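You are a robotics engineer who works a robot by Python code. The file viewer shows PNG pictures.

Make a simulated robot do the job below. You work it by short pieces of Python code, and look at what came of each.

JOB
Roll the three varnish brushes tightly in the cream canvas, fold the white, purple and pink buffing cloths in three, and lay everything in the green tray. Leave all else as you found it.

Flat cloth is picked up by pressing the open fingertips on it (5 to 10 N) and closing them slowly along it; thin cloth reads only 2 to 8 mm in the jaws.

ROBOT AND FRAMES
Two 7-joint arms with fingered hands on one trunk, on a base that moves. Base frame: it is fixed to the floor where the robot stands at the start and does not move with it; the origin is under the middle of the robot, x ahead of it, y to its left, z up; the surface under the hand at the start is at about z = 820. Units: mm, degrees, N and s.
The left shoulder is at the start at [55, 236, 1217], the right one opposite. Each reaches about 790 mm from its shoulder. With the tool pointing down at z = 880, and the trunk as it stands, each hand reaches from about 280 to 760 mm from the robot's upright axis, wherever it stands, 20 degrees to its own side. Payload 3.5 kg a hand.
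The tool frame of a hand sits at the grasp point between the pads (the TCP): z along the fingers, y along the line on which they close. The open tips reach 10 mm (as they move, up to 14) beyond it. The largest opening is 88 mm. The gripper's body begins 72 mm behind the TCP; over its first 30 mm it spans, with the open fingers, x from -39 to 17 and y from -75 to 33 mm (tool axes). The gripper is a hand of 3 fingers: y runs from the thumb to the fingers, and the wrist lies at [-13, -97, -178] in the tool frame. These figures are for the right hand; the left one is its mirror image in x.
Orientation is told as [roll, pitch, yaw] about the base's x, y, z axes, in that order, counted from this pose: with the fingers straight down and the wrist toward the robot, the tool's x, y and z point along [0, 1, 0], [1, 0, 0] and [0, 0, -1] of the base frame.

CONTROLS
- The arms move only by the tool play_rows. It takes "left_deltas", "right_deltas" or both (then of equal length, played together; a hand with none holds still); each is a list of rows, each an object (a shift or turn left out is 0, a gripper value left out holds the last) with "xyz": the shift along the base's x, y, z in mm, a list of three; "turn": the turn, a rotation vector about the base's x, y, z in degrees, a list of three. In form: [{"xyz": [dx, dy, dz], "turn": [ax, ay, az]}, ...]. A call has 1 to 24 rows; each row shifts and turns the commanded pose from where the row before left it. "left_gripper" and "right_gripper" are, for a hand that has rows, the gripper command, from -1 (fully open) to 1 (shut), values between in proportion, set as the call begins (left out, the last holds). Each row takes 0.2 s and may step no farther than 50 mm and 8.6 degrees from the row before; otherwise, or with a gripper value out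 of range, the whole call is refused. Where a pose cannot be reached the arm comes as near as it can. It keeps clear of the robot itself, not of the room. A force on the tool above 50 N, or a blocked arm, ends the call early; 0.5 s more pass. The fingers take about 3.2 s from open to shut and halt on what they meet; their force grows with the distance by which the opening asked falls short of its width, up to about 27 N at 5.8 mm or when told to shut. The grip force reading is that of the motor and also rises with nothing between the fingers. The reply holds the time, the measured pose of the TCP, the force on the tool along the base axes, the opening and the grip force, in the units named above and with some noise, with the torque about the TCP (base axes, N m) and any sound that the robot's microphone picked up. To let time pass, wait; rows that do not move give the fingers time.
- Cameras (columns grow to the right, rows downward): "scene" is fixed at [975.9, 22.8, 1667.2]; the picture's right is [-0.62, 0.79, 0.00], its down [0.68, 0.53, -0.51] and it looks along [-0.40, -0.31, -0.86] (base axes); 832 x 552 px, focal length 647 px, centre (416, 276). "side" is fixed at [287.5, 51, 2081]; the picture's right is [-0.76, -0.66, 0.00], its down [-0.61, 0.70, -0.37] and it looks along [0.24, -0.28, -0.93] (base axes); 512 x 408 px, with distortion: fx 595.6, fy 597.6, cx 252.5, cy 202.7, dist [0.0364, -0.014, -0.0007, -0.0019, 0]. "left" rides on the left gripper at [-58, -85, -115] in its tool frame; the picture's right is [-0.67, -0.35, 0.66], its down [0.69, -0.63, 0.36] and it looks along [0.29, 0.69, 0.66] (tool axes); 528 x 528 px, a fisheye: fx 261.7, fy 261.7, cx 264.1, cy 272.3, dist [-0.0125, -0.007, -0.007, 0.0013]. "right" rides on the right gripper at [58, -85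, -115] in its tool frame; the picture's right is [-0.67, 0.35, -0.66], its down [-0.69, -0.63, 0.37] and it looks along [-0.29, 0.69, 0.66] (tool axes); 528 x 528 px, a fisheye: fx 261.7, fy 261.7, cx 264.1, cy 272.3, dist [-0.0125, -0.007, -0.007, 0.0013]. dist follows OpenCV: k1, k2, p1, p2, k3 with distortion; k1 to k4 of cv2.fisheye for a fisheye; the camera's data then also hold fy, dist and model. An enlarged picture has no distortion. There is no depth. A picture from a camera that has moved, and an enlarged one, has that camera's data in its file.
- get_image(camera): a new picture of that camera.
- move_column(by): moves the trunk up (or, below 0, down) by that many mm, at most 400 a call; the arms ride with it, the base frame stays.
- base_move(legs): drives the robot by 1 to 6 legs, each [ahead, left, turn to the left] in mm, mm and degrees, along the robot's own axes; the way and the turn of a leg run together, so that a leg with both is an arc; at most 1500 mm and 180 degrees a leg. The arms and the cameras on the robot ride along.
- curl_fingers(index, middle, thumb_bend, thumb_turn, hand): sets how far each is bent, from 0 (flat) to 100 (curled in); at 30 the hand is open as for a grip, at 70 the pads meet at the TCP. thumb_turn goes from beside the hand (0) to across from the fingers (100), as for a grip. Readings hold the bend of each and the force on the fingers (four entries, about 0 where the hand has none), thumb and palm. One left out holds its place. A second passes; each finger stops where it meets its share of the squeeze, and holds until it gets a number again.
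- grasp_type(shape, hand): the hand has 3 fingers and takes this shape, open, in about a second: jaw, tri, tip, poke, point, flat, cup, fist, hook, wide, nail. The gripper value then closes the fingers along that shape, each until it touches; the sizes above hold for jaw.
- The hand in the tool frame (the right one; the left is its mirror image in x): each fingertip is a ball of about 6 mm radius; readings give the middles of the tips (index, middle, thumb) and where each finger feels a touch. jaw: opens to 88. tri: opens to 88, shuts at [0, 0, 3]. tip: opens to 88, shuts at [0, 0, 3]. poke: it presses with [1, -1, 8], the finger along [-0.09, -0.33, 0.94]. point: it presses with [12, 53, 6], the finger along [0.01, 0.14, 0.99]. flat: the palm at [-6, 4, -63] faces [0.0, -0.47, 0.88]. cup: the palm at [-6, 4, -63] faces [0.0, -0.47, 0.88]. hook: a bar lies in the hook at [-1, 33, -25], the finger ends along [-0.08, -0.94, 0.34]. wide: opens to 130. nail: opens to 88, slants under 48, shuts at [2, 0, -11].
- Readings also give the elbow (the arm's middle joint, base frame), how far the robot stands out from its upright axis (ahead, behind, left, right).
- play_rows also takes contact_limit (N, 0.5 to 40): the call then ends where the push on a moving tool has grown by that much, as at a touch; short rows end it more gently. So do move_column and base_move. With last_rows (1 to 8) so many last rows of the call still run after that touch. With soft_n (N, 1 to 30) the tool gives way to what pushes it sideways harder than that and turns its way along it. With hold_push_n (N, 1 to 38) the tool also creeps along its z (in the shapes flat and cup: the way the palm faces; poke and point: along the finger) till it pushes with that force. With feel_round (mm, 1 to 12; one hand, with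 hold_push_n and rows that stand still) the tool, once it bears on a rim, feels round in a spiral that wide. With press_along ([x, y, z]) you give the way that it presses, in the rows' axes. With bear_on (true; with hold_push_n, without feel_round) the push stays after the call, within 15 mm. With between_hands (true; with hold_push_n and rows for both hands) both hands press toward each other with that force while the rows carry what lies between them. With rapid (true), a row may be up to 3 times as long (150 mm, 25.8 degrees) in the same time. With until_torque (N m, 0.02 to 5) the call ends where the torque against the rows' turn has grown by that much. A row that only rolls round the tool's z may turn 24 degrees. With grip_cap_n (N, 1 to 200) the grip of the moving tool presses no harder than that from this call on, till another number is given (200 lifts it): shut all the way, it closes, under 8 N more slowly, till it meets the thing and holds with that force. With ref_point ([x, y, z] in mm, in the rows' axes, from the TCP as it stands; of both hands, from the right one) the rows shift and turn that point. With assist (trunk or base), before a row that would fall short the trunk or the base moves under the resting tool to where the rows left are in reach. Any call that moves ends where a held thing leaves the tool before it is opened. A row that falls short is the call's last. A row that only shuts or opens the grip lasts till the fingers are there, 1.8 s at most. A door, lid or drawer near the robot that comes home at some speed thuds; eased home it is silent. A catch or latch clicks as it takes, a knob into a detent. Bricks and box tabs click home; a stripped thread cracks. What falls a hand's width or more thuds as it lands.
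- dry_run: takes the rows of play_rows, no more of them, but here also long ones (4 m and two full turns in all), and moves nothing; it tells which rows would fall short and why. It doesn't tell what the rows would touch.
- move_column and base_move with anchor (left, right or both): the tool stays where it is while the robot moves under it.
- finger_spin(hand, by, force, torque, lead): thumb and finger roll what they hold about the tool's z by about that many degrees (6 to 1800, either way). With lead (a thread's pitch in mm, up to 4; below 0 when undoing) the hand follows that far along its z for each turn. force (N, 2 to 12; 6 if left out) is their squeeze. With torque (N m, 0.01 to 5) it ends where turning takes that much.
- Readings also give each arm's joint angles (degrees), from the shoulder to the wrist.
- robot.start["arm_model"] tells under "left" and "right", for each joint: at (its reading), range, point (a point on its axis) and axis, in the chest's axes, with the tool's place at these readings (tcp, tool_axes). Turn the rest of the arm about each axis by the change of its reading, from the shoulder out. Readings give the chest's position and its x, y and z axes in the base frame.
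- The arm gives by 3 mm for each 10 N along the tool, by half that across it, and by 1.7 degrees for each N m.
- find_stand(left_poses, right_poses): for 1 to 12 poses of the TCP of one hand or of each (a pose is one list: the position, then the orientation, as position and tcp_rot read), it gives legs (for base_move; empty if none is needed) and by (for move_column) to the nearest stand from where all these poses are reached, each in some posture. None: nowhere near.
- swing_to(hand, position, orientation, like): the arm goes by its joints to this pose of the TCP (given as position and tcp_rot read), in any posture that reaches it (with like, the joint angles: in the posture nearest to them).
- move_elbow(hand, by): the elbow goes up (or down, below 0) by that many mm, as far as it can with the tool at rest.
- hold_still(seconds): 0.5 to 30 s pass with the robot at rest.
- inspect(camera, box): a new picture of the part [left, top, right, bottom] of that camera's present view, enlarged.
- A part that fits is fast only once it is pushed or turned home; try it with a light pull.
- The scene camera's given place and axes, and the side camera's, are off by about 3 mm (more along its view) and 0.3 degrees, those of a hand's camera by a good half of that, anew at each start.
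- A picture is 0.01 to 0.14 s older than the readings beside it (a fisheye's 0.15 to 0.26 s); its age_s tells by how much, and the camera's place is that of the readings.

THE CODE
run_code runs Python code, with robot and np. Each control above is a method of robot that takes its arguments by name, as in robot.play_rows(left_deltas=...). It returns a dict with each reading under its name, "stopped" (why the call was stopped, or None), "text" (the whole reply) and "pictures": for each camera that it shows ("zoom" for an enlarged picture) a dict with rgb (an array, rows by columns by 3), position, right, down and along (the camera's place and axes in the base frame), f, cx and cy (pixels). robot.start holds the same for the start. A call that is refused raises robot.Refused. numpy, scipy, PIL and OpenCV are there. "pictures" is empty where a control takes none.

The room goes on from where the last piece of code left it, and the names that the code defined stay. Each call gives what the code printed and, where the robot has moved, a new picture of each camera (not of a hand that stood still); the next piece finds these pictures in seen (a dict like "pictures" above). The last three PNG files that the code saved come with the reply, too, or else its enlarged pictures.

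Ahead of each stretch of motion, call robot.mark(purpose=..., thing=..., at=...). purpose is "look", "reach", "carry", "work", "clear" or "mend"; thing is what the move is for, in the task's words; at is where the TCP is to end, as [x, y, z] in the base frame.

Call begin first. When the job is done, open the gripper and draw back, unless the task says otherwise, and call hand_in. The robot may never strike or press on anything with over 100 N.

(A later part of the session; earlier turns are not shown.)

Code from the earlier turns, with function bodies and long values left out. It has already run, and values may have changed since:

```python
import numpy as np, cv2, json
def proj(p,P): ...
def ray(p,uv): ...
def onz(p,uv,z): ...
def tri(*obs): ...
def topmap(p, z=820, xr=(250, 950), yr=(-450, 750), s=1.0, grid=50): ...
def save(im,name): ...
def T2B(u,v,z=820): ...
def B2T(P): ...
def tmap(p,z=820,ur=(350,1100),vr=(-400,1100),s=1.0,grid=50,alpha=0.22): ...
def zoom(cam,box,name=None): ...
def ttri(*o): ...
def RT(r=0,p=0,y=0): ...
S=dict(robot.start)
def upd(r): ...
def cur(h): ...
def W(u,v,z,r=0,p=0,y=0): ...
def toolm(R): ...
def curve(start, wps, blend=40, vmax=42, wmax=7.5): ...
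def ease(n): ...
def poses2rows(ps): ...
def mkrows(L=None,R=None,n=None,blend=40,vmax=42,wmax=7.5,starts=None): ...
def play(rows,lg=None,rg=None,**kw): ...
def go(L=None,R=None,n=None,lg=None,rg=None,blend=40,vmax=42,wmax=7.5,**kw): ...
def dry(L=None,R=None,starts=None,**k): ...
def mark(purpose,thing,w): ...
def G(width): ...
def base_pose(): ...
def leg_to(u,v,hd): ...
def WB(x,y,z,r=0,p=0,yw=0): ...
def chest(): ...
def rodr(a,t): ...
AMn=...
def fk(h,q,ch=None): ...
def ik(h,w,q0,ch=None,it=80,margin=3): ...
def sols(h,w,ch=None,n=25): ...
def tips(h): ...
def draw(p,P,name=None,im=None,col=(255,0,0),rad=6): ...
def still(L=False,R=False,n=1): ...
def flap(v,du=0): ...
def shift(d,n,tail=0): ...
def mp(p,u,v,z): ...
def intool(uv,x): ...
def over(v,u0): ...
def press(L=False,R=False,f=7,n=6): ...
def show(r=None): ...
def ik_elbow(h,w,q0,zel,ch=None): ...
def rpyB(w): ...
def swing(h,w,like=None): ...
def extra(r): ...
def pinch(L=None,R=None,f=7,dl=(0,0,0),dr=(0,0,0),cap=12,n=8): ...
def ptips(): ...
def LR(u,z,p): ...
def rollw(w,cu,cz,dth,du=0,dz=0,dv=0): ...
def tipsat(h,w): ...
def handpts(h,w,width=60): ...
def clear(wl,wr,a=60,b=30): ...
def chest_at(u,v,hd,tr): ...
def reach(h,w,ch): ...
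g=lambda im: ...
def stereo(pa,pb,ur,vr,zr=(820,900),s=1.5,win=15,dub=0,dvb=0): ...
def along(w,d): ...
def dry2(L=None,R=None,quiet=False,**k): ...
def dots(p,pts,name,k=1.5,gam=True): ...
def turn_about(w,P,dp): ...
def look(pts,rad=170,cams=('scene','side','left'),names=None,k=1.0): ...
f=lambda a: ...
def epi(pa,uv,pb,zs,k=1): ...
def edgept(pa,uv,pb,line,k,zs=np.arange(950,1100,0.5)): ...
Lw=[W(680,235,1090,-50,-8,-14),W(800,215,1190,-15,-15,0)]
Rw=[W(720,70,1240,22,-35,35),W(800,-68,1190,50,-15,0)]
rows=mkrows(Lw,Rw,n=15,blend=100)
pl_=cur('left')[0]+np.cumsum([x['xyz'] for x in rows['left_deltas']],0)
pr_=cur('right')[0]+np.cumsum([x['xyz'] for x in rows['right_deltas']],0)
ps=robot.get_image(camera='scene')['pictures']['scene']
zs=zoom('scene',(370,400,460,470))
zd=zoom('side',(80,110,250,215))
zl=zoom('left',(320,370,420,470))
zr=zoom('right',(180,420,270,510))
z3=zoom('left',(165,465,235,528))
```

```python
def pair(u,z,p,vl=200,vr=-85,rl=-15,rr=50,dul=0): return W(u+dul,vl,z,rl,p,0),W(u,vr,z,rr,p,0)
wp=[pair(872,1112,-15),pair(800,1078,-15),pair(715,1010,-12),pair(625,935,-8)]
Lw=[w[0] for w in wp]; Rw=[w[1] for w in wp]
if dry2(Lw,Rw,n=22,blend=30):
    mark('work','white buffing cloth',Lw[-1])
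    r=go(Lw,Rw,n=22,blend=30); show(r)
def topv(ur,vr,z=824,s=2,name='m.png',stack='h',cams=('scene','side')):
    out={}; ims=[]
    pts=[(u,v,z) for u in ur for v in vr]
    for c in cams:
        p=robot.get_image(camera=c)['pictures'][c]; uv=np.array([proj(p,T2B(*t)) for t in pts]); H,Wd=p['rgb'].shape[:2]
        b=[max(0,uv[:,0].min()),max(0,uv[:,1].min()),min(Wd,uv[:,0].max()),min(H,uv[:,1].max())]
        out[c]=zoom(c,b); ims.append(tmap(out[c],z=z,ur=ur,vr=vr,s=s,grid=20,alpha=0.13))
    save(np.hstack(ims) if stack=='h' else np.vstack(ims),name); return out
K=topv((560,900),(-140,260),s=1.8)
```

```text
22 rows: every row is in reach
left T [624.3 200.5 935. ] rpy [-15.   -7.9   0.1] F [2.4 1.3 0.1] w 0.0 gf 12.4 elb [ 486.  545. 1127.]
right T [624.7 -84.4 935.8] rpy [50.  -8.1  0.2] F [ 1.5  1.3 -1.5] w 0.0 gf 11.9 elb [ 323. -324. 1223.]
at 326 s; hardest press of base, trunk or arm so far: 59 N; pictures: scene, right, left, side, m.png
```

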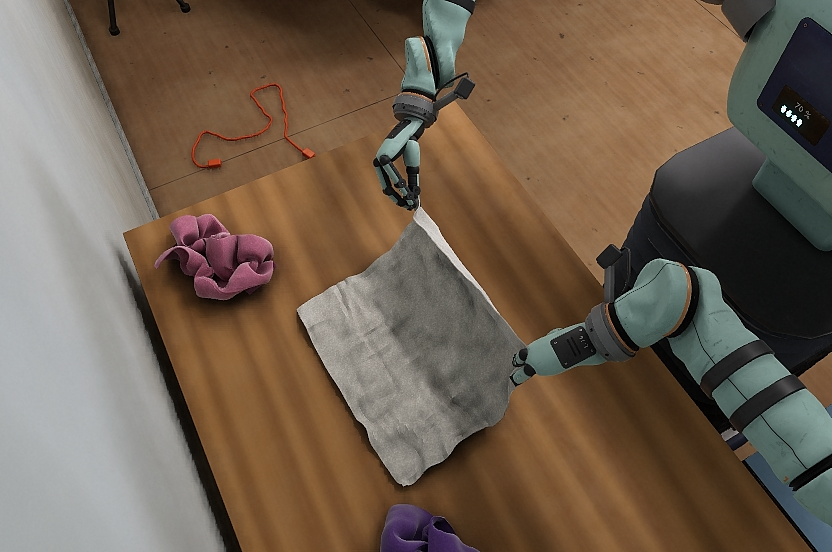

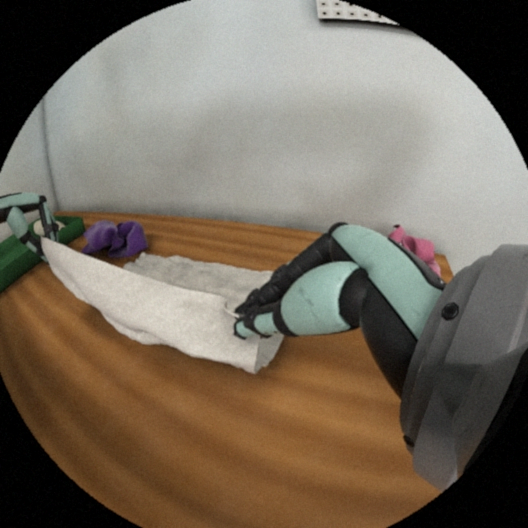

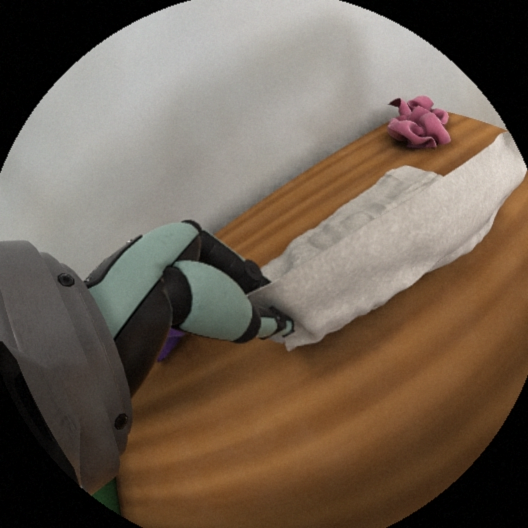

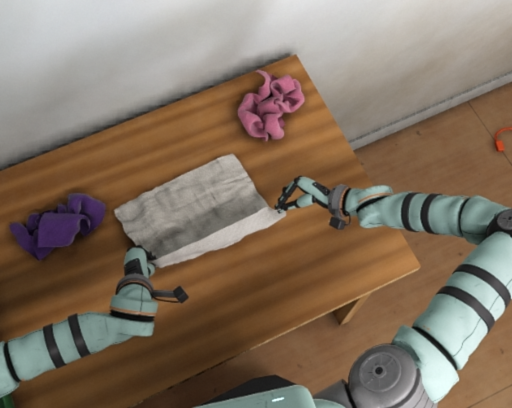

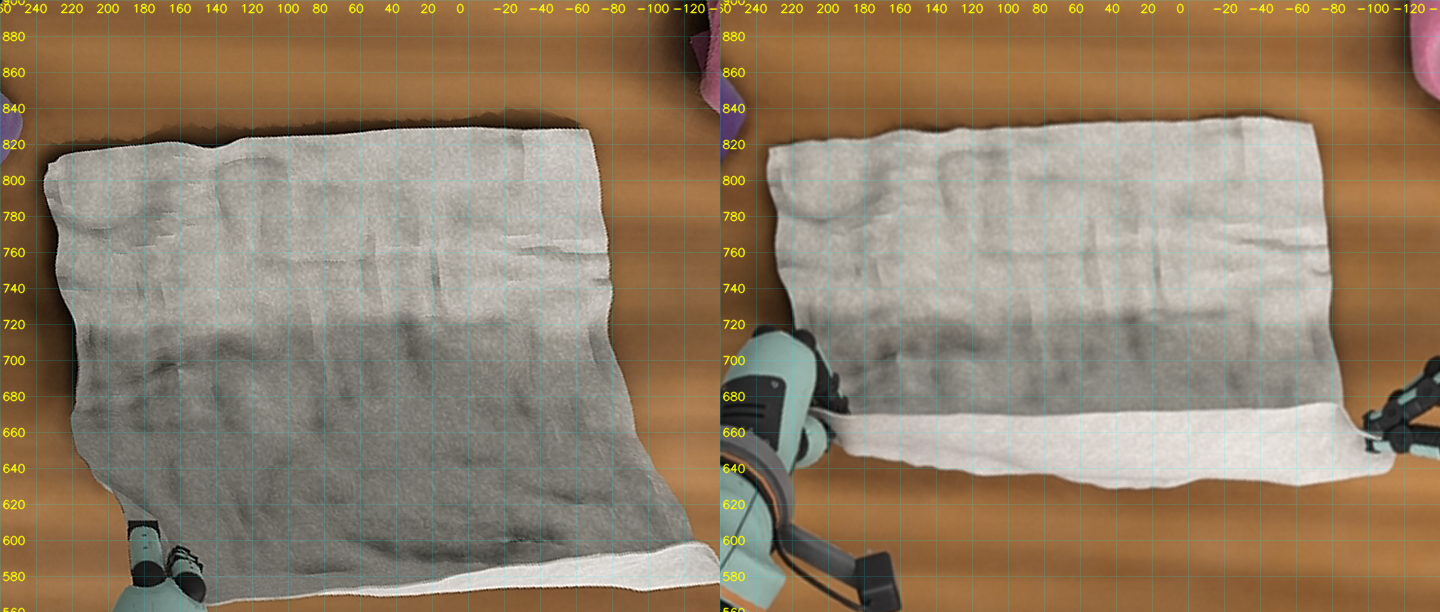

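```python
Lw=[W(608,201,905,-15,0),W(640,202,885,-15,16),W(668,202,862,-15,29),W(682,202,847,-15,36)]
Rw=[W(618,-83,905,50,0),W(655,-82,885,48,16),W(685,-81,862,45,29),W(700,-81,848,43,36)]
for h,w in (('left',Lw[-1]),('right',Rw[-1])):
    for wd in (0,26):
        P,rr=handpts(h,w,wd); print(h,wd,(P[:,2]-rr).reshape(-1,5).min(1).round())
if dry2(Lw,Rw,n=13,blend=25):
    mark('work','white buffing cloth',Lw[-1])
    r=go(Lw,Rw,n=13,blend=25); show(r); ptips()
K=topv((560,900),(-140,260),z=828,s=1.8)
```

```text
left 0 [832. 852. 876. 897. 926. 841. 871. 977. 976.]
left 26 [824. 844. 876. 897. 926. 848. 879. 977. 976.]
right 0 [833. 845. 860. 875. 899. 842. 865. 976. 956.]
right 26 [826. 837. 860. 875. 899. 850. 873. 976. 956.]
13 rows: every row is in reach
left T [682.  201.2 846.5] rpy [-15.   35.8   0.1] F [ 2.8 -1.6 -0.1] w 0.0 gf 12.0 elb [ 504.  460. 1114.]
right T [699.8 -80.8 848. ] rpy [42.9 36.2 -0.2] F [2.5 3.  0.7] w 0.0 gf 12.8 elb [ 490. -177. 1211.]
left [[683.6, 193.0, 843.1], [680.2, 209.7, 840.5], [677.3, 201.4, 846.2]]
right [[702.2, -75.5, 847.5], [694.1, -84.7, 839.8], [695.5, -77.8, 847.8]]
at 329 s; hardest press of base, trunk or arm so far: 59 N; pictures: scene, right, left, side, m.png
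```

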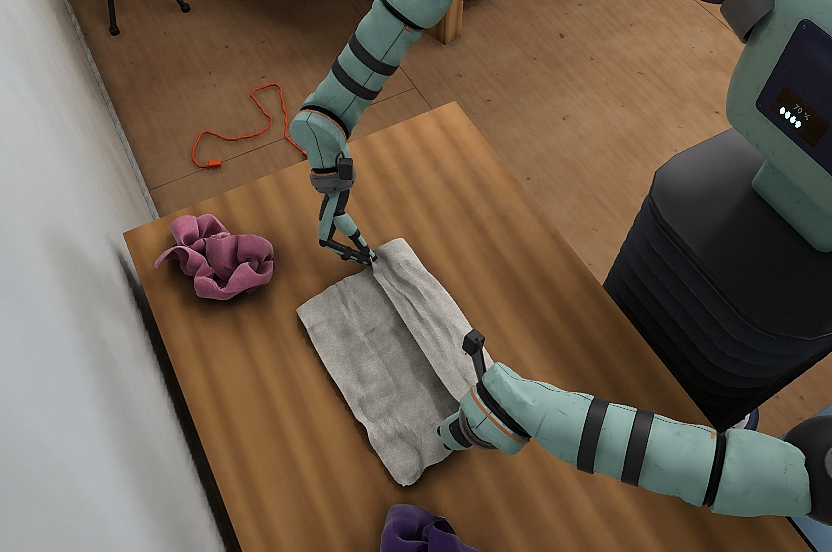

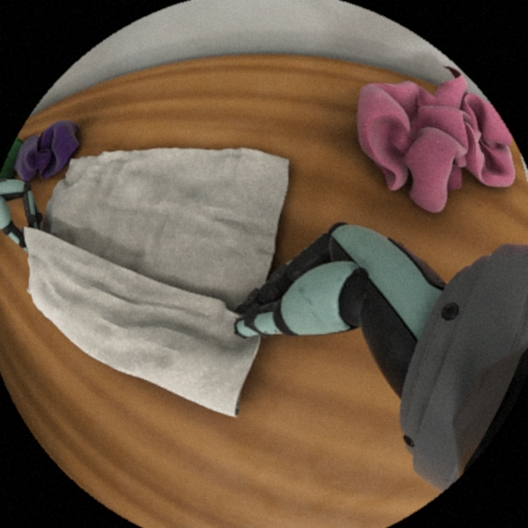

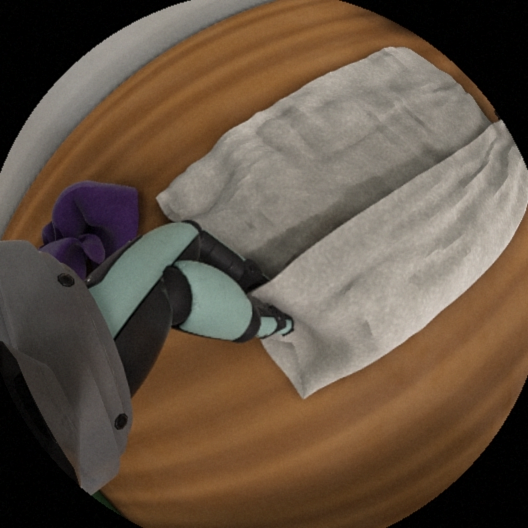

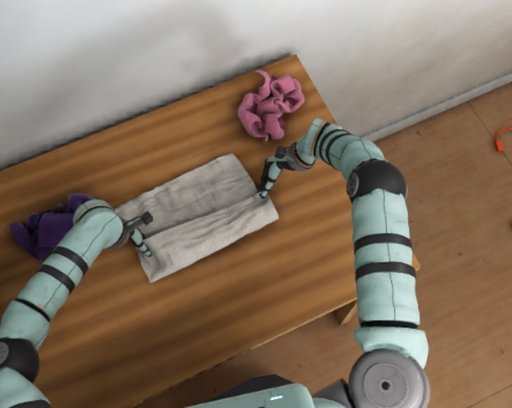

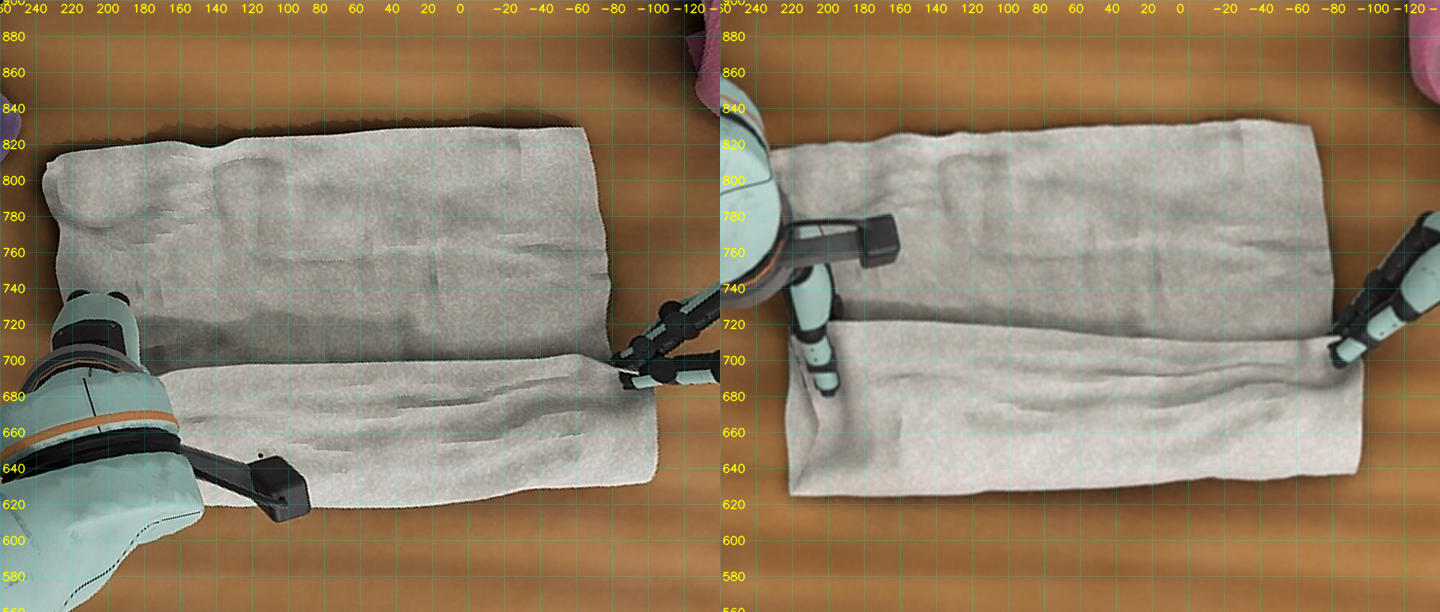

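```python
mark('clear','white buffing cloth',W(780,200,870))
r=go([W(680,201.5,850,-15,36)],[W(703,-82,851,43,36)],n=4,lg=G(32),rg=G(32))
Lw=[W(708,204,866,-13,30),W(760,202,880,-5,14),W(789,200,858,0,0)]; Rw=[W(726,-95,868,38,30),W(772,-70,885,16,14),W(806,-42,858,0,0,2)]
if dry2(Lw,Rw,n=12,blend=25):
    mark('reach','white buffing cloth',W(789,200,830))
    r=go(Lw,Rw,n=12,blend=25); show(r); ptips()
K=topv((560,900),(-140,260),z=828,s=1.8)
```

```text
12 rows: right hand would fall short: row 9, 10, 11 (row 9: joint 3, 7 at its end (1 is at the shoulder); short by 4.0 mm and 2.0 degrees; another posture of the arm reaches the last pose; with assist the robot looks for a place from which the rows are in reach)
at 330 s; hardest press of base, trunk or arm so far: 59 N; pictures: scene, right, left, side, m.png
```

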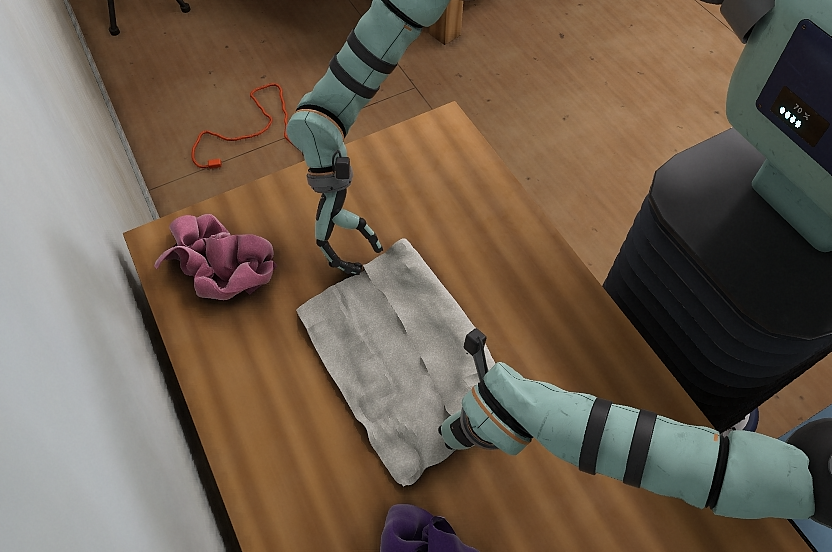

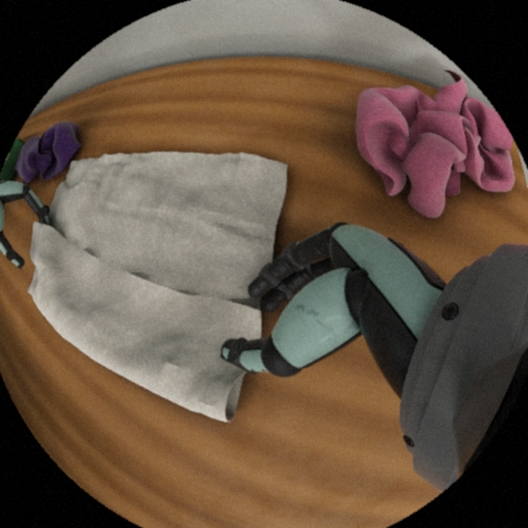

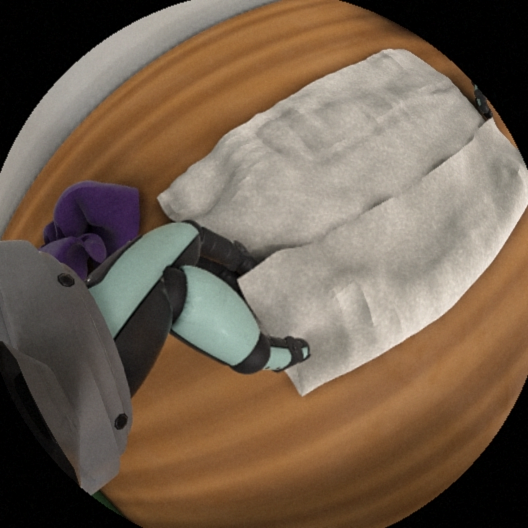

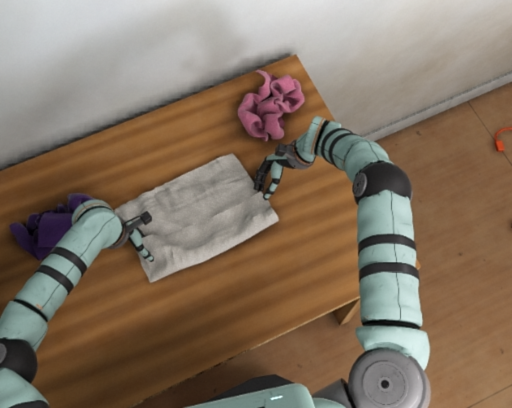

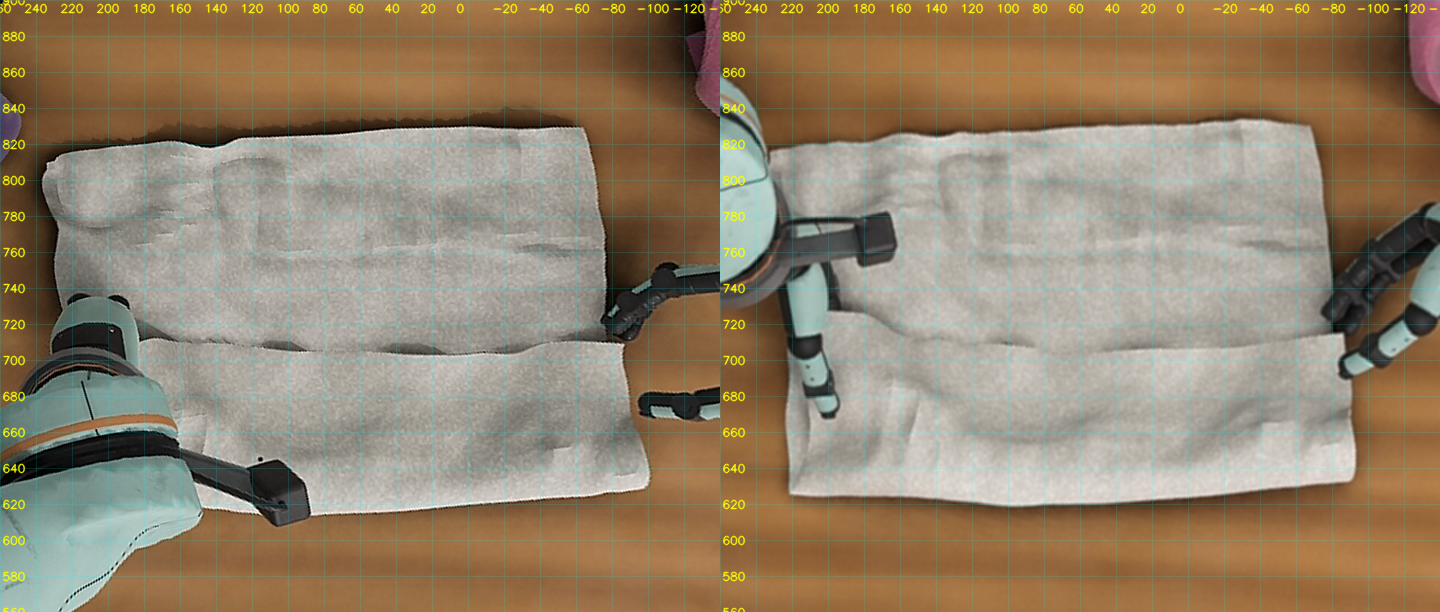

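```python
print(S['right_joint angles'],S['left_joint angles'])
for Rw_ in ([W(726,-95,868,38,30),W(772,-70,885,16,14),W(806,-42,858,0,0,2)],
            [W(726,-95,868,42,26),W(765,-72,885,28,5),W(806,-42,858,0,0,2)],
            [W(726,-95,868,42,26),W(765,-72,885,28,5),W(806,-42,858,5,-3,2)]):
    for n in (12,17):
        dry2(Lw,Rw_,n=n,blend=25)
q,e=ik_elbow('right',W(806,-42,830,0,0,2),np.array(S['right_joint angles']),1080); print(q.round(),e)
```

```text
[86.7, 48.8, -138.4, 55.8, 0.4, 54.1, 152.2] [72.7, 23.9, -73.5, 61.5, 103.8, -78.7, 81.2]
12 rows: right hand would fall short: row 9, 10, 11 (row 9: joint 3, 7 at its end (1 is at the shoulder); short by 4.0 mm and 2.0 degrees; another posture of the arm reaches the last pose; with assist the robot looks for a place from which the rows are in reach)
17 rows: right hand would fall short: row 13, 14, 15, 17 (row 13: joint 3, 7 at its end (1 is at the shoulder); short by 3.0 mm and 2.0 degrees; another posture of the arm reaches the last pose; with assist the robot looks for a place from which the rows are in reach)
12 rows: right hand would fall short: row 10, 11 (row 10: joint 3 at its end (1 is at the shoulder); short by 5.0 mm and 3.0 degrees; another posture of the arm reaches the last pose; with assist the robot looks for a place from which the rows are in reach)
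17 rows: right hand would fall short: row 15, 16 (row 15: joint 3, 7 at its end (1 is at the shoulder); short by 7.0 mm and 4.0 degrees; another posture of the arm reaches the last pose; with assist the robot looks for a place from which the rows are in reach)
12 rows: every row is in reach
17 rows: every row is in reach
[  93.   33. -144.   58.  -14.    2.  169.] 21.88595113350707
at 330 s; hardest press of base, trunk or arm so far: 59 N; pictures: scene, side
```

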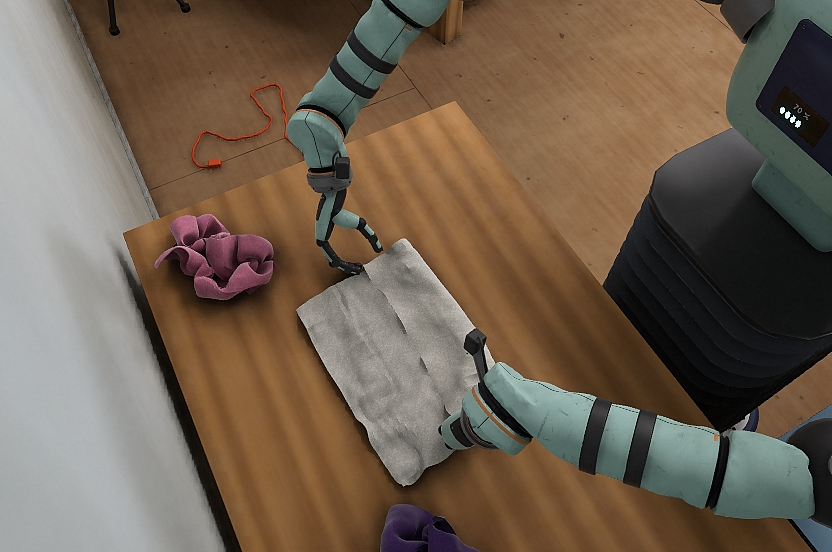

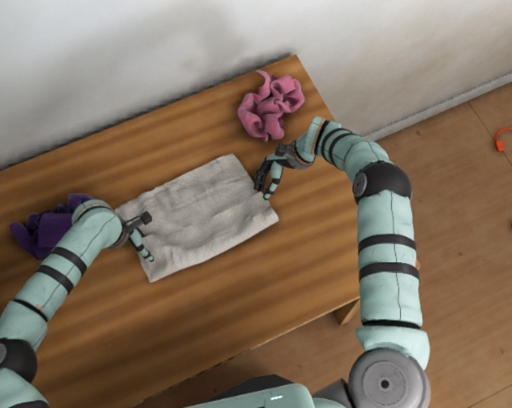

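```python
def listsols(h,w,n=60,ch=None):
    out=sols(h,w,ch,n); out=sorted(out,key=lambda x:(x[0][5]>0,x[0][2]))
    last=None
    for q,el in out:
        if last is None or np.abs(q-last).max()>12: print('  ',q.astype(int),B2T(el).round()); last=q
for w in (W(806,-42,858,0,0,2),W(630,-55,850,0,-30,2)):
    print(B2T(w[0])); listsols('right',w)
print(AMn['right']['at'],AMn['right']['rg'].tolist())
```

```text
[806. -42. 858.]
   [  99   35 -144   67   72  -11   91] [ 517. -101. 1245.]
   [  88   44 -117   67   74  -28   76] [ 502. -154. 1210.]
   [ 72  47 -85  67  68 -45  65] [ 479. -185. 1151.]
   [ 57  42 -54  67  60 -59  55] [ 456. -183. 1087.]
   [ 45  23 -15  66  43 -75  37] [ 431. -124. 1011.]
   [ 44  12   3  66  32 -80  26] [426. -76. 993.]
   [ 45   4  17  66  23 -80  16] [426. -39. 991.]
   [ 50  -6  35  67  11 -79   4] [ 432.    7. 1001.]
   [ 57 -13  54  67  -1 -75  -8] [ 441.   43. 1023.]
   [  99   35 -144   67 -113   11  -94] [ 517. -102. 1245.]
   [  65   46  -71   67 -142   52 -147] [ 468. -188. 1122.]
   [ 44   7  11  66 161  80 155] [426. -54. 990.]
   [ 51  -8  40  67 143  78 137] [ 434.   17. 1006.]
   [ 61 -15  63  67 133  73 125] [ 447.   58. 1038.]
   [ 81 -18 101  67 121  60 111] [ 473.   89. 1105.]
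[630. -55. 850.]
   [  80   59 -130  118    2  -88  167] [ 452. -234. 1194.]
   [ 36  67 -74 118  -8 -68 125] [ 337. -295. 1093.]
   [  3  43 -28 117  -4 -50  74] [ 223. -239.  973.]
   [  0  35 -21 117   0 -47  60] [ 204. -209.  949.]
   [ -4  22 -11 116   8 -45  37] [ 183. -152.  921.]
   [ -5   6   0 116  20 -46  10] [175. -76. 903.]
   [ -4 -11  12 116  31 -50 -15] [187.   7. 905.]
   [  89   50 -144  117  131   94  -56] [ 484. -190. 1217.]
   [  79   59 -130  118  130   88  -65] [ 451. -235. 1194.]
   [ 46  68 -87 118 132  73 -86] [ 363. -291. 1118.]
   [  14   57  -46  117  141   58 -112] [ 272. -281. 1027.]
   [  -3   27  -15  116  161   46 -157] [ 191. -177.  932.]
[-32.02  81.07  30.75 144.02  79.39 -74.62  67.04] [[-66.0, 170.0], [-23.0, 147.0], [-147.0, 147.0], [2.0, 144.0], [-164.0, 164.0], [-164.0, 164.0], [-172.0, 172.0]]
at 330 s; hardest press of base, trunk or arm so far: 59 N; pictures: none, as the robot has not moved
```

```python
def swingpath(h,q0,q1,n=11):
    for t in np.linspace(0,1,n):
        p,T,pts,_=fk(h,np.array(q0)*(1-t)+np.array(q1)*t); print('  ',B2T(p).round(),B2T(T[:,2]).round(2),'elb',B2T(pts[3]).round())
w0=W(735,-96,885,38,28); q0,e,_=ik('right',w0,S['right_joint angles']); print(q0.round(),e)
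w1=W(806,-42,870,0,0,2); q1,e,_=ik('right',w1,[72,47,-85,67,68,-45,65]); print(q1.round(),e)
swingpath('right',q0,q1)
```

```text
[  91.   50. -139.   55.   -1.   51.  150.] 0.0650279216430412
[ 73.  48. -85.  69.  69. -46.  65.] 0.21369459473094318
   [735. -96. 885.] [-0.37  0.62 -0.7 ] elb [ 487. -185. 1224.]
   [760. -74. 883.] [-0.26  0.61 -0.75] elb [ 487. -184. 1217.]
   [784. -57. 883.] [-0.14  0.59 -0.79] elb [ 487. -184. 1210.]
   [805. -46. 885.] [-0.02  0.56 -0.83] elb [ 487. -184. 1203.]
   [822. -40. 886.] [ 0.09  0.5  -0.86] elb [ 486. -184. 1196.]
   [835. -37. 886.] [ 0.16  0.43 -0.89] elb [ 486. -185. 1189.]
   [841. -38. 884.] [ 0.2   0.34 -0.92] elb [ 485. -185. 1183.]
   [841. -40. 881.] [ 0.2   0.25 -0.95] elb [ 483. -186. 1177.]
   [835. -42. 877.] [ 0.16  0.16 -0.97] elb [ 482. -186. 1170.]
   [823. -43. 873.] [ 0.09  0.08 -0.99] elb [ 480. -187. 1164.]
   [806. -42. 870.] [ 0. -0. -1.] elb [ 478. -188. 1158.]
at 330 s; hardest press of base, trunk or arm so far: 59 N; pictures: none, as the robot has not moved
```

```python
Lw=[W(708,204,866,-13,30),W(760,202,880,-5,14),W(789,200,860,0,0)]; Rw=[W(720,-92,863,41,33),W(735,-96,885,38,28)]
mark('reach','white buffing cloth',W(789,200,830))
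r=go(Lw,Rw,n=9,blend=25); show(r)
if not r['stopped']:
    r=swing('right',W(806,-42,866,0,0,2),like=q1); show(r); print(S['right_joint angles']); ptips()
K=topv((560,900),(-140,260),z=826,s=1.8)
pl=robot.get_image(camera='left')['pictures']['left']; c=proj(pl,T2B(800,205,826)); zl=zoom('left',(c[0]-70,c[1]-70,c[0]+70,c[1]+70))
pr=robot.get_image(camera='right')['pictures']['right']; c=proj(pr,T2B(815,-45,826)); zr=zoom('right',(c[0]-70,c[1]-70,c[0]+70,c[1]+70))
save(np.hstack([g(zl['rgb']),g(zr['rgb'])]),'b.png')
```

```text
left T [789.1 200.6 860.7] rpy [ 0.2  0.1 -0.2] F [0.5 1.  0.5] w 30.2 gf 0.0 elb [ 512.  420. 1136.]
right T [735.3 -95.5 885.1] rpy [38.2 28.1  0.1] F [ 2.   0.1 -1.4] w 31.1 gf 0.1 elb [ 480. -193. 1224.]
   > []
left T [788.9 200.6 860.4] rpy [ 0.2  0.1 -0.2] F [0.2 0.4 0.3] w 30.2 gf 0.0 elb [ 512.  420. 1136.]
right T [805.8 -41.6 865.3] rpy [0.1 0.1 2.2] F [ 3.   0.7 -1.6] w 30.9 gf 0.1 elb [ 475. -191. 1154.]
[71.9, 48.4, -82.9, 69.7, 68.5, -47.2, 65.4]
left [[810.4, 195.6, 856.3], [812.2, 210.1, 857.9], [765.7, 201.2, 857.5]]
right [[827.6, -36.2, 861.5], [828.4, -51.2, 862.7], [782.9, -42.1, 861.8]]
at 335 s; hardest press of base, trunk or arm so far: 59 N; pictures: scene, right, left, side, m.png, b.png
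```

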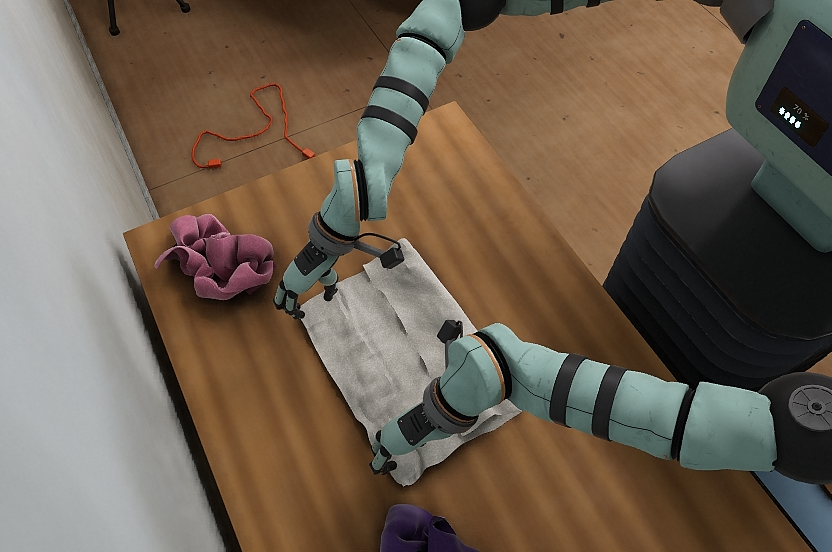

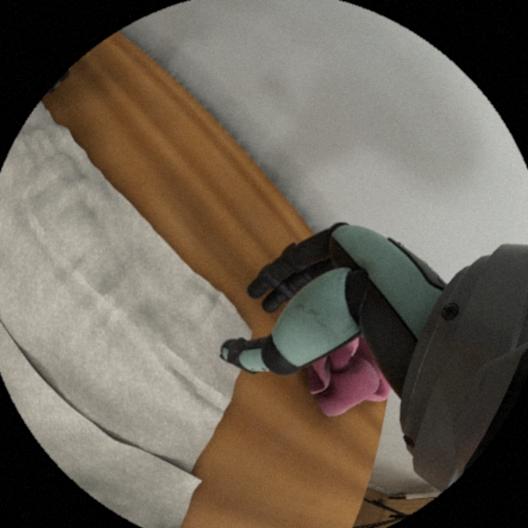

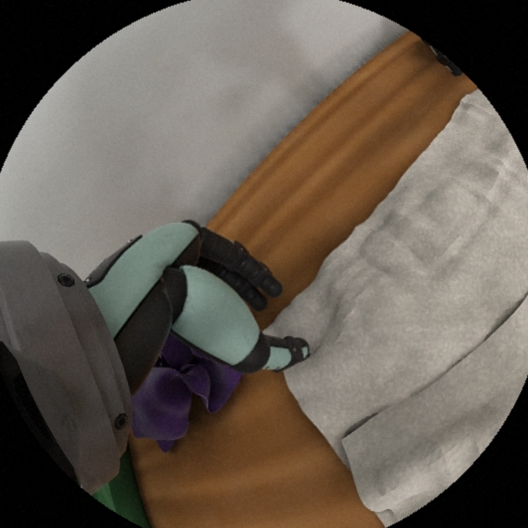

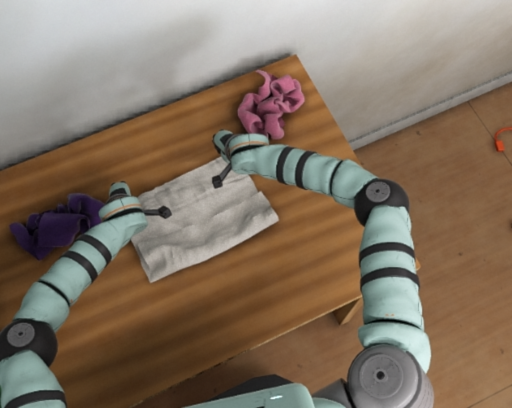

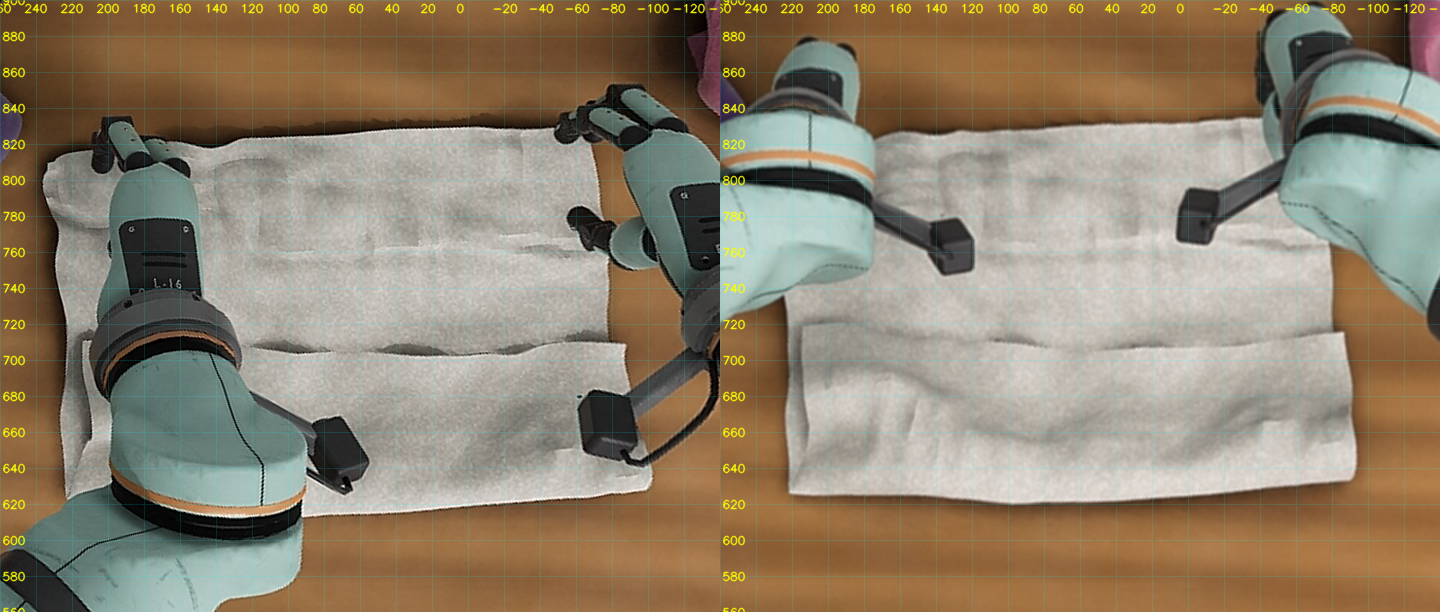

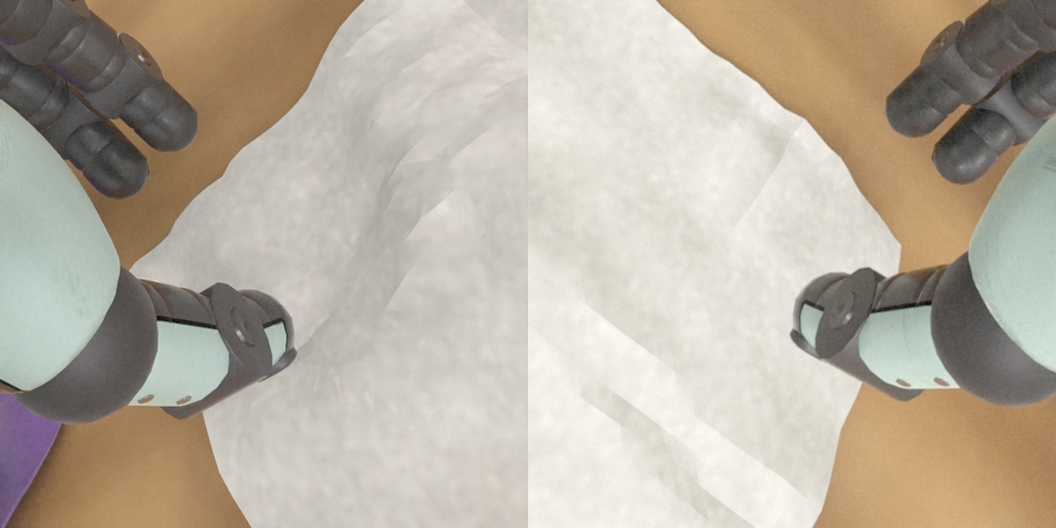

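```python
sc=K['scene']
print(ttri(mp(sc,828.5,-68.5,826),(zr,(901-528,245))))
for z in (822,826,830,834): print(z,[B2T(onz(zl,uv,z)).round(1).tolist() for uv in [(230,160),(175,225),(300,95)]],[B2T(onz(zr,uv,z)).round(1).tolist() for uv in [(901-528,245),(802-528,118)]])
zs=zoom('scene',(350,430,440,495),'zs.png'); zs2=zoom('scene',(265,275,355,340),'zs2.png')
for z in (822,826,830,834): print(z,B2T(onz(sc,proj(sc,T2B(817,205,826)),z)).round(1))
```

```text
(array([828.4, -65.2, 827.6]), [2.0, 2.0])
822 [[821.4, 200.0, 822.0], [818.7, 220.2, 822.0], [821.2, 177.7, 822.0]] [[831.6, -65.9, 822.0], [837.8, -27.6, 822.0]]
826 [[818.4, 198.5, 826.0], [815.7, 218.2, 826.0], [818.1, 176.8, 826.0]] [[828.7, -63.9, 826.0], [834.8, -26.5, 826.0]]
830 [[815.3, 197.0, 830.0], [812.7, 216.2, 830.0], [815.1, 175.9, 830.0]] [[825.9, -61.9, 830.0], [831.9, -25.5, 830.0]]
834 [[812.3, 195.5, 834.0], [809.8, 214.2, 834.0], [812.0, 175.0, 834.0]] [[823.1, -59.9, 834.0], [828.9, -24.5, 834.0]]
822 [816.6 204.1 822. ]
826 [817. 205. 826.]
830 [817.3 206.  830. ]
834 [817.6 207.  834. ]
at 335 s; hardest press of base, trunk or arm so far: 59 N; pictures: zs.png, zs2.png
```

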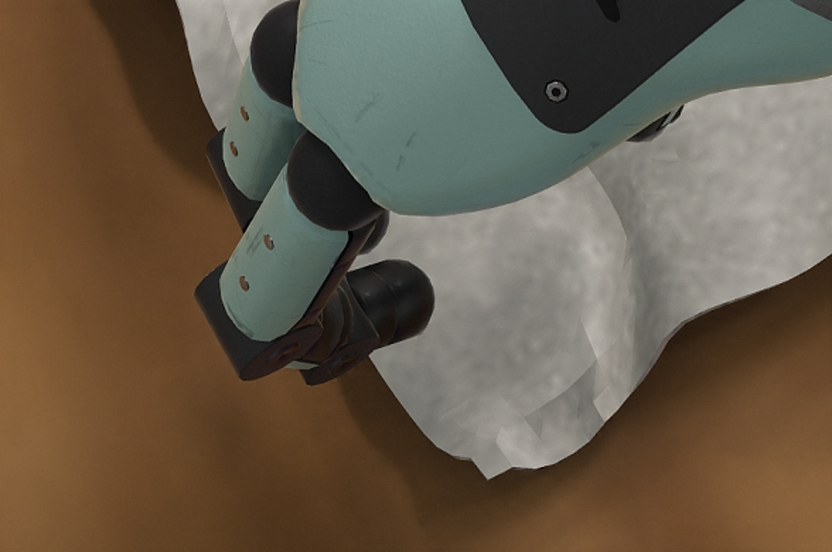

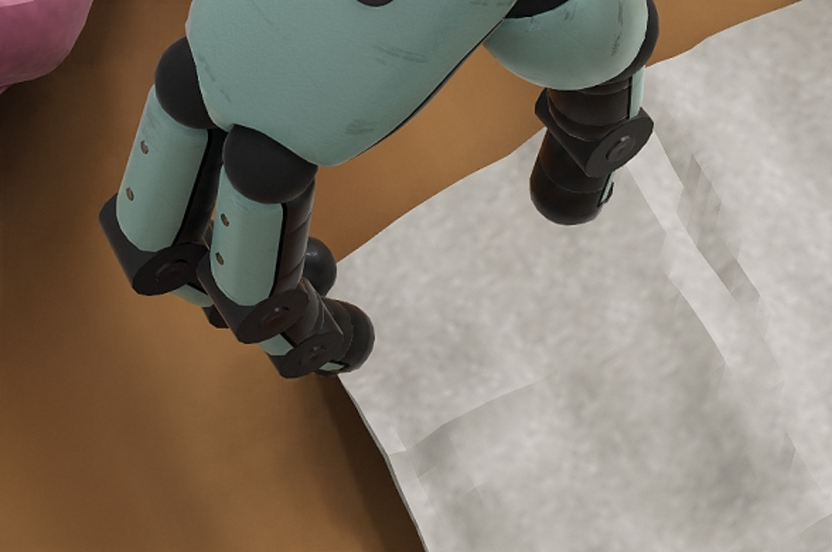

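```python
mark('reach','white buffing cloth',W(789,200,830))
r=pinch(L=[W(788.5,200,830.8,0,0,2)],R=[W(804,-42,829.6,0,0,2)],f=6)
def handviews(name='b.png',m=70,hs=('left','right'),off=(0,0,0)):
    ims=[];out={}
    for h in hs:
        p=robot.get_image(camera=h)['pictures'][h]; c=proj(p,cur(h)[0]+T2B(*off)); z=zoom(h,(max(0,c[0]-m),max(0,c[1]-m),min(528,c[0]+m),min(528,c[1]+m))); ims.append((255*(z['rgb']/255.)**0.85).astype(np.uint8)); out[h]=z
    save(np.hstack(ims),name); return out
H=handviews()
zs=zoom('scene',(350,430,450,500),'zs.png'); zs2=zoom('scene',(265,275,365,345),'zs2.png')
```

```text
left T [787.4 200.2 830.1] rpy [0.3 0.  1.9] F [-0.1  1.8  5.8] w 31.3 gf 0.1 elb [ 505.  405. 1117.]
right T [803.8 -41.8 830.4] rpy [-0.1 -0.3  1.7] F [ 0.  -0.1  5.8] w 31.9 gf 0.1 elb [ 475. -180. 1131.]
left T [786.7 199.3 830.8] rpy [0.2 0.  1.8] F [1.2 0.7 4.7] w 0.0 gf 11.9 elb [ 505.  405. 1117.]
right T [803.4 -41.6 831.6] rpy [-0.1 -0.3  1.7] F [-0.5  1.   6.5] w 0.0 gf 12.2 elb [ 475. -180. 1132.]
[[-1.3, 4.1, 4.3], [9.8, 2.2, 4.5], [0.5, -8.0, 3.0]] [[4.4, 3.5, 2.9], [-10.0, 2.3, 3.8], [-1.1, -8.2, 3.5]]
at 341 s; hardest press of base, trunk or arm so far: 59 N; pictures: scene, right, left, side, b.png, zs.png, zs2.png
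```

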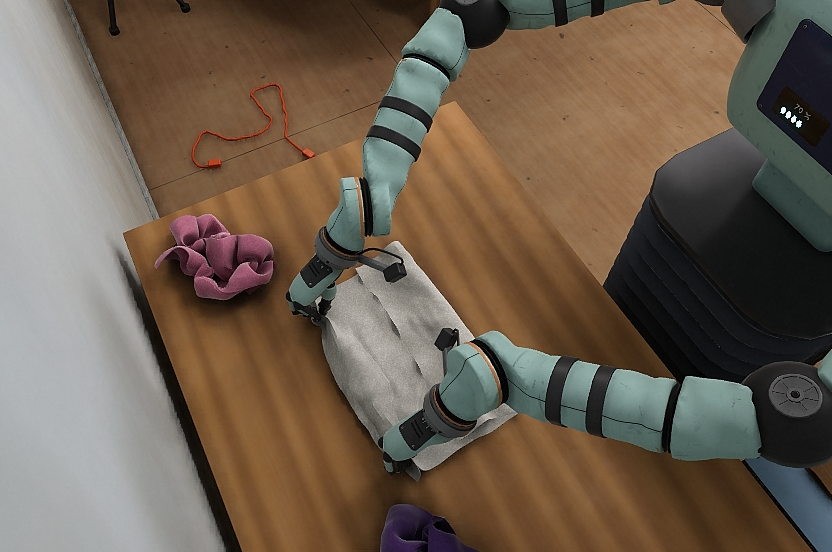

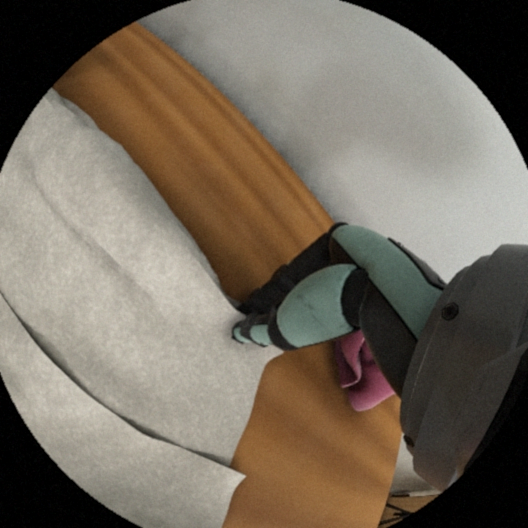

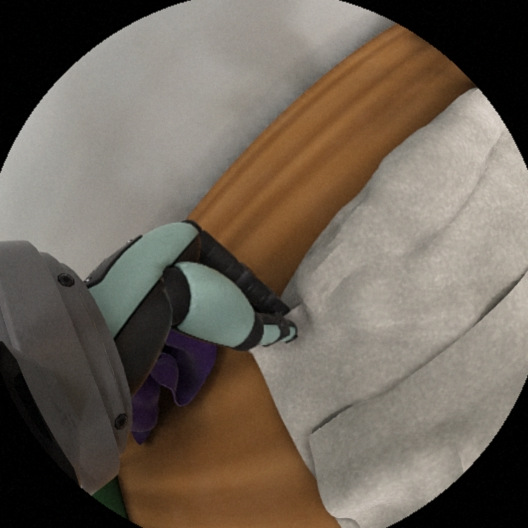

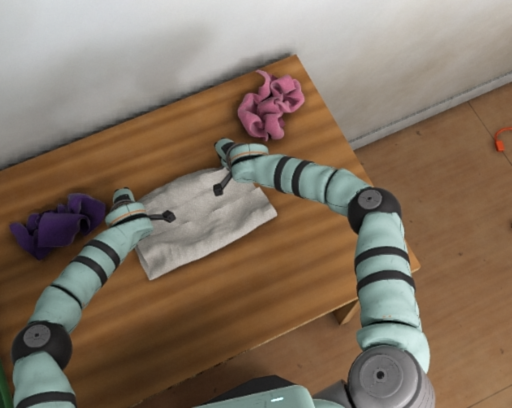

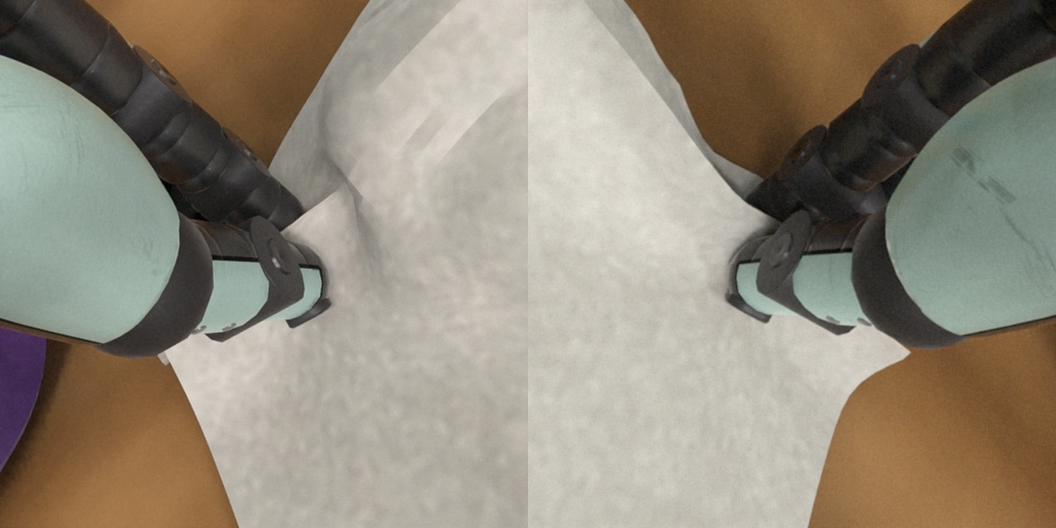

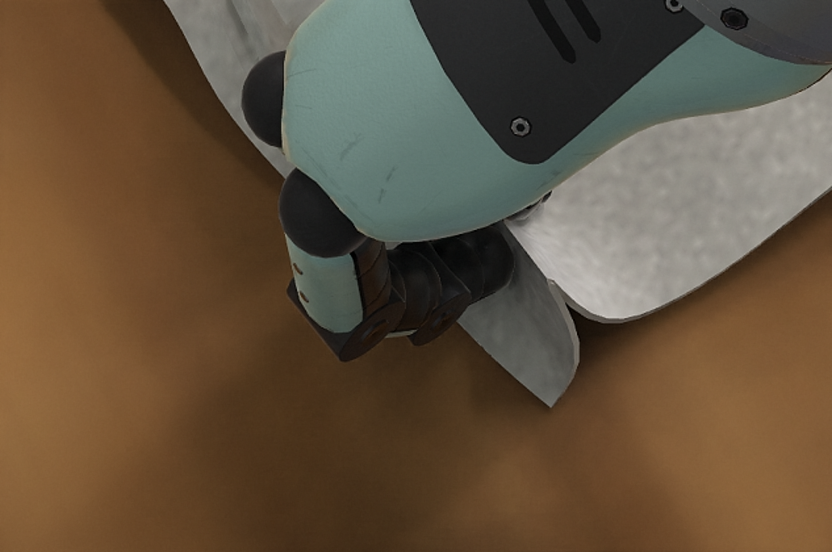

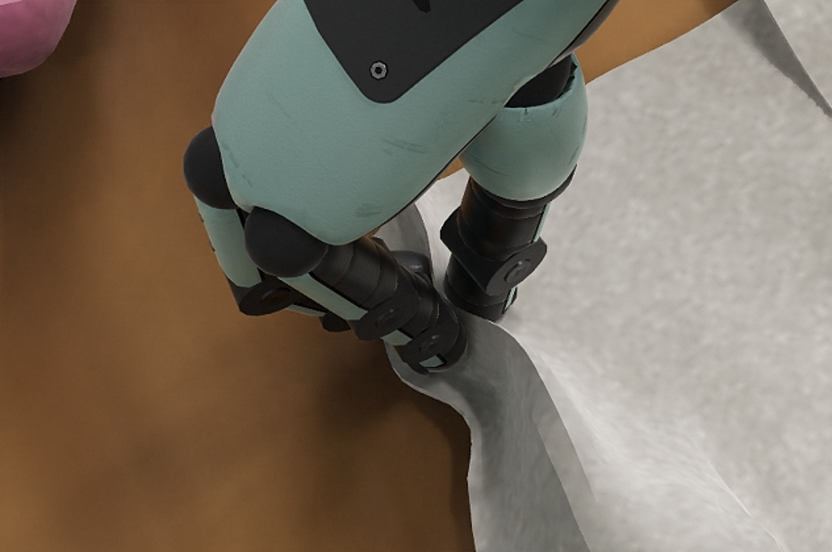

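```python
Lw=[W(780,199.3,862,0,0,2),W(745,198,900,0,-2,2),W(700,196.5,912,0,-5,2)]; Rw=[W(795,-41.6,862,0,0,2),W(757,-43,900,0,-2,2),W(710,-44.5,912,0,-5,2)]
mark('work','white buffing cloth',W(645,194,848))
r=go(Lw,Rw,n=9,blend=25); show(r)
K=topv((560,900),(-140,260),z=828,s=1.8)
H=handviews(m=110)
```

```text
left T [700.9 197.4 909.9] rpy [-0.  -4.9  2.4] F [0.9 1.4 1.1] w 0.0 gf 12.8 elb [ 514.  473. 1160.]
right T [710.6 -44.9 910. ] rpy [ 0.3 -4.8  2.1] F [ 2.4 -0.2 -1.4] w 0.0 gf 11.8 elb [ 419. -265. 1179.]
at 344 s; hardest press of base, trunk or arm so far: 59 N; pictures: scene, right, left, side, m.png, b.png
```

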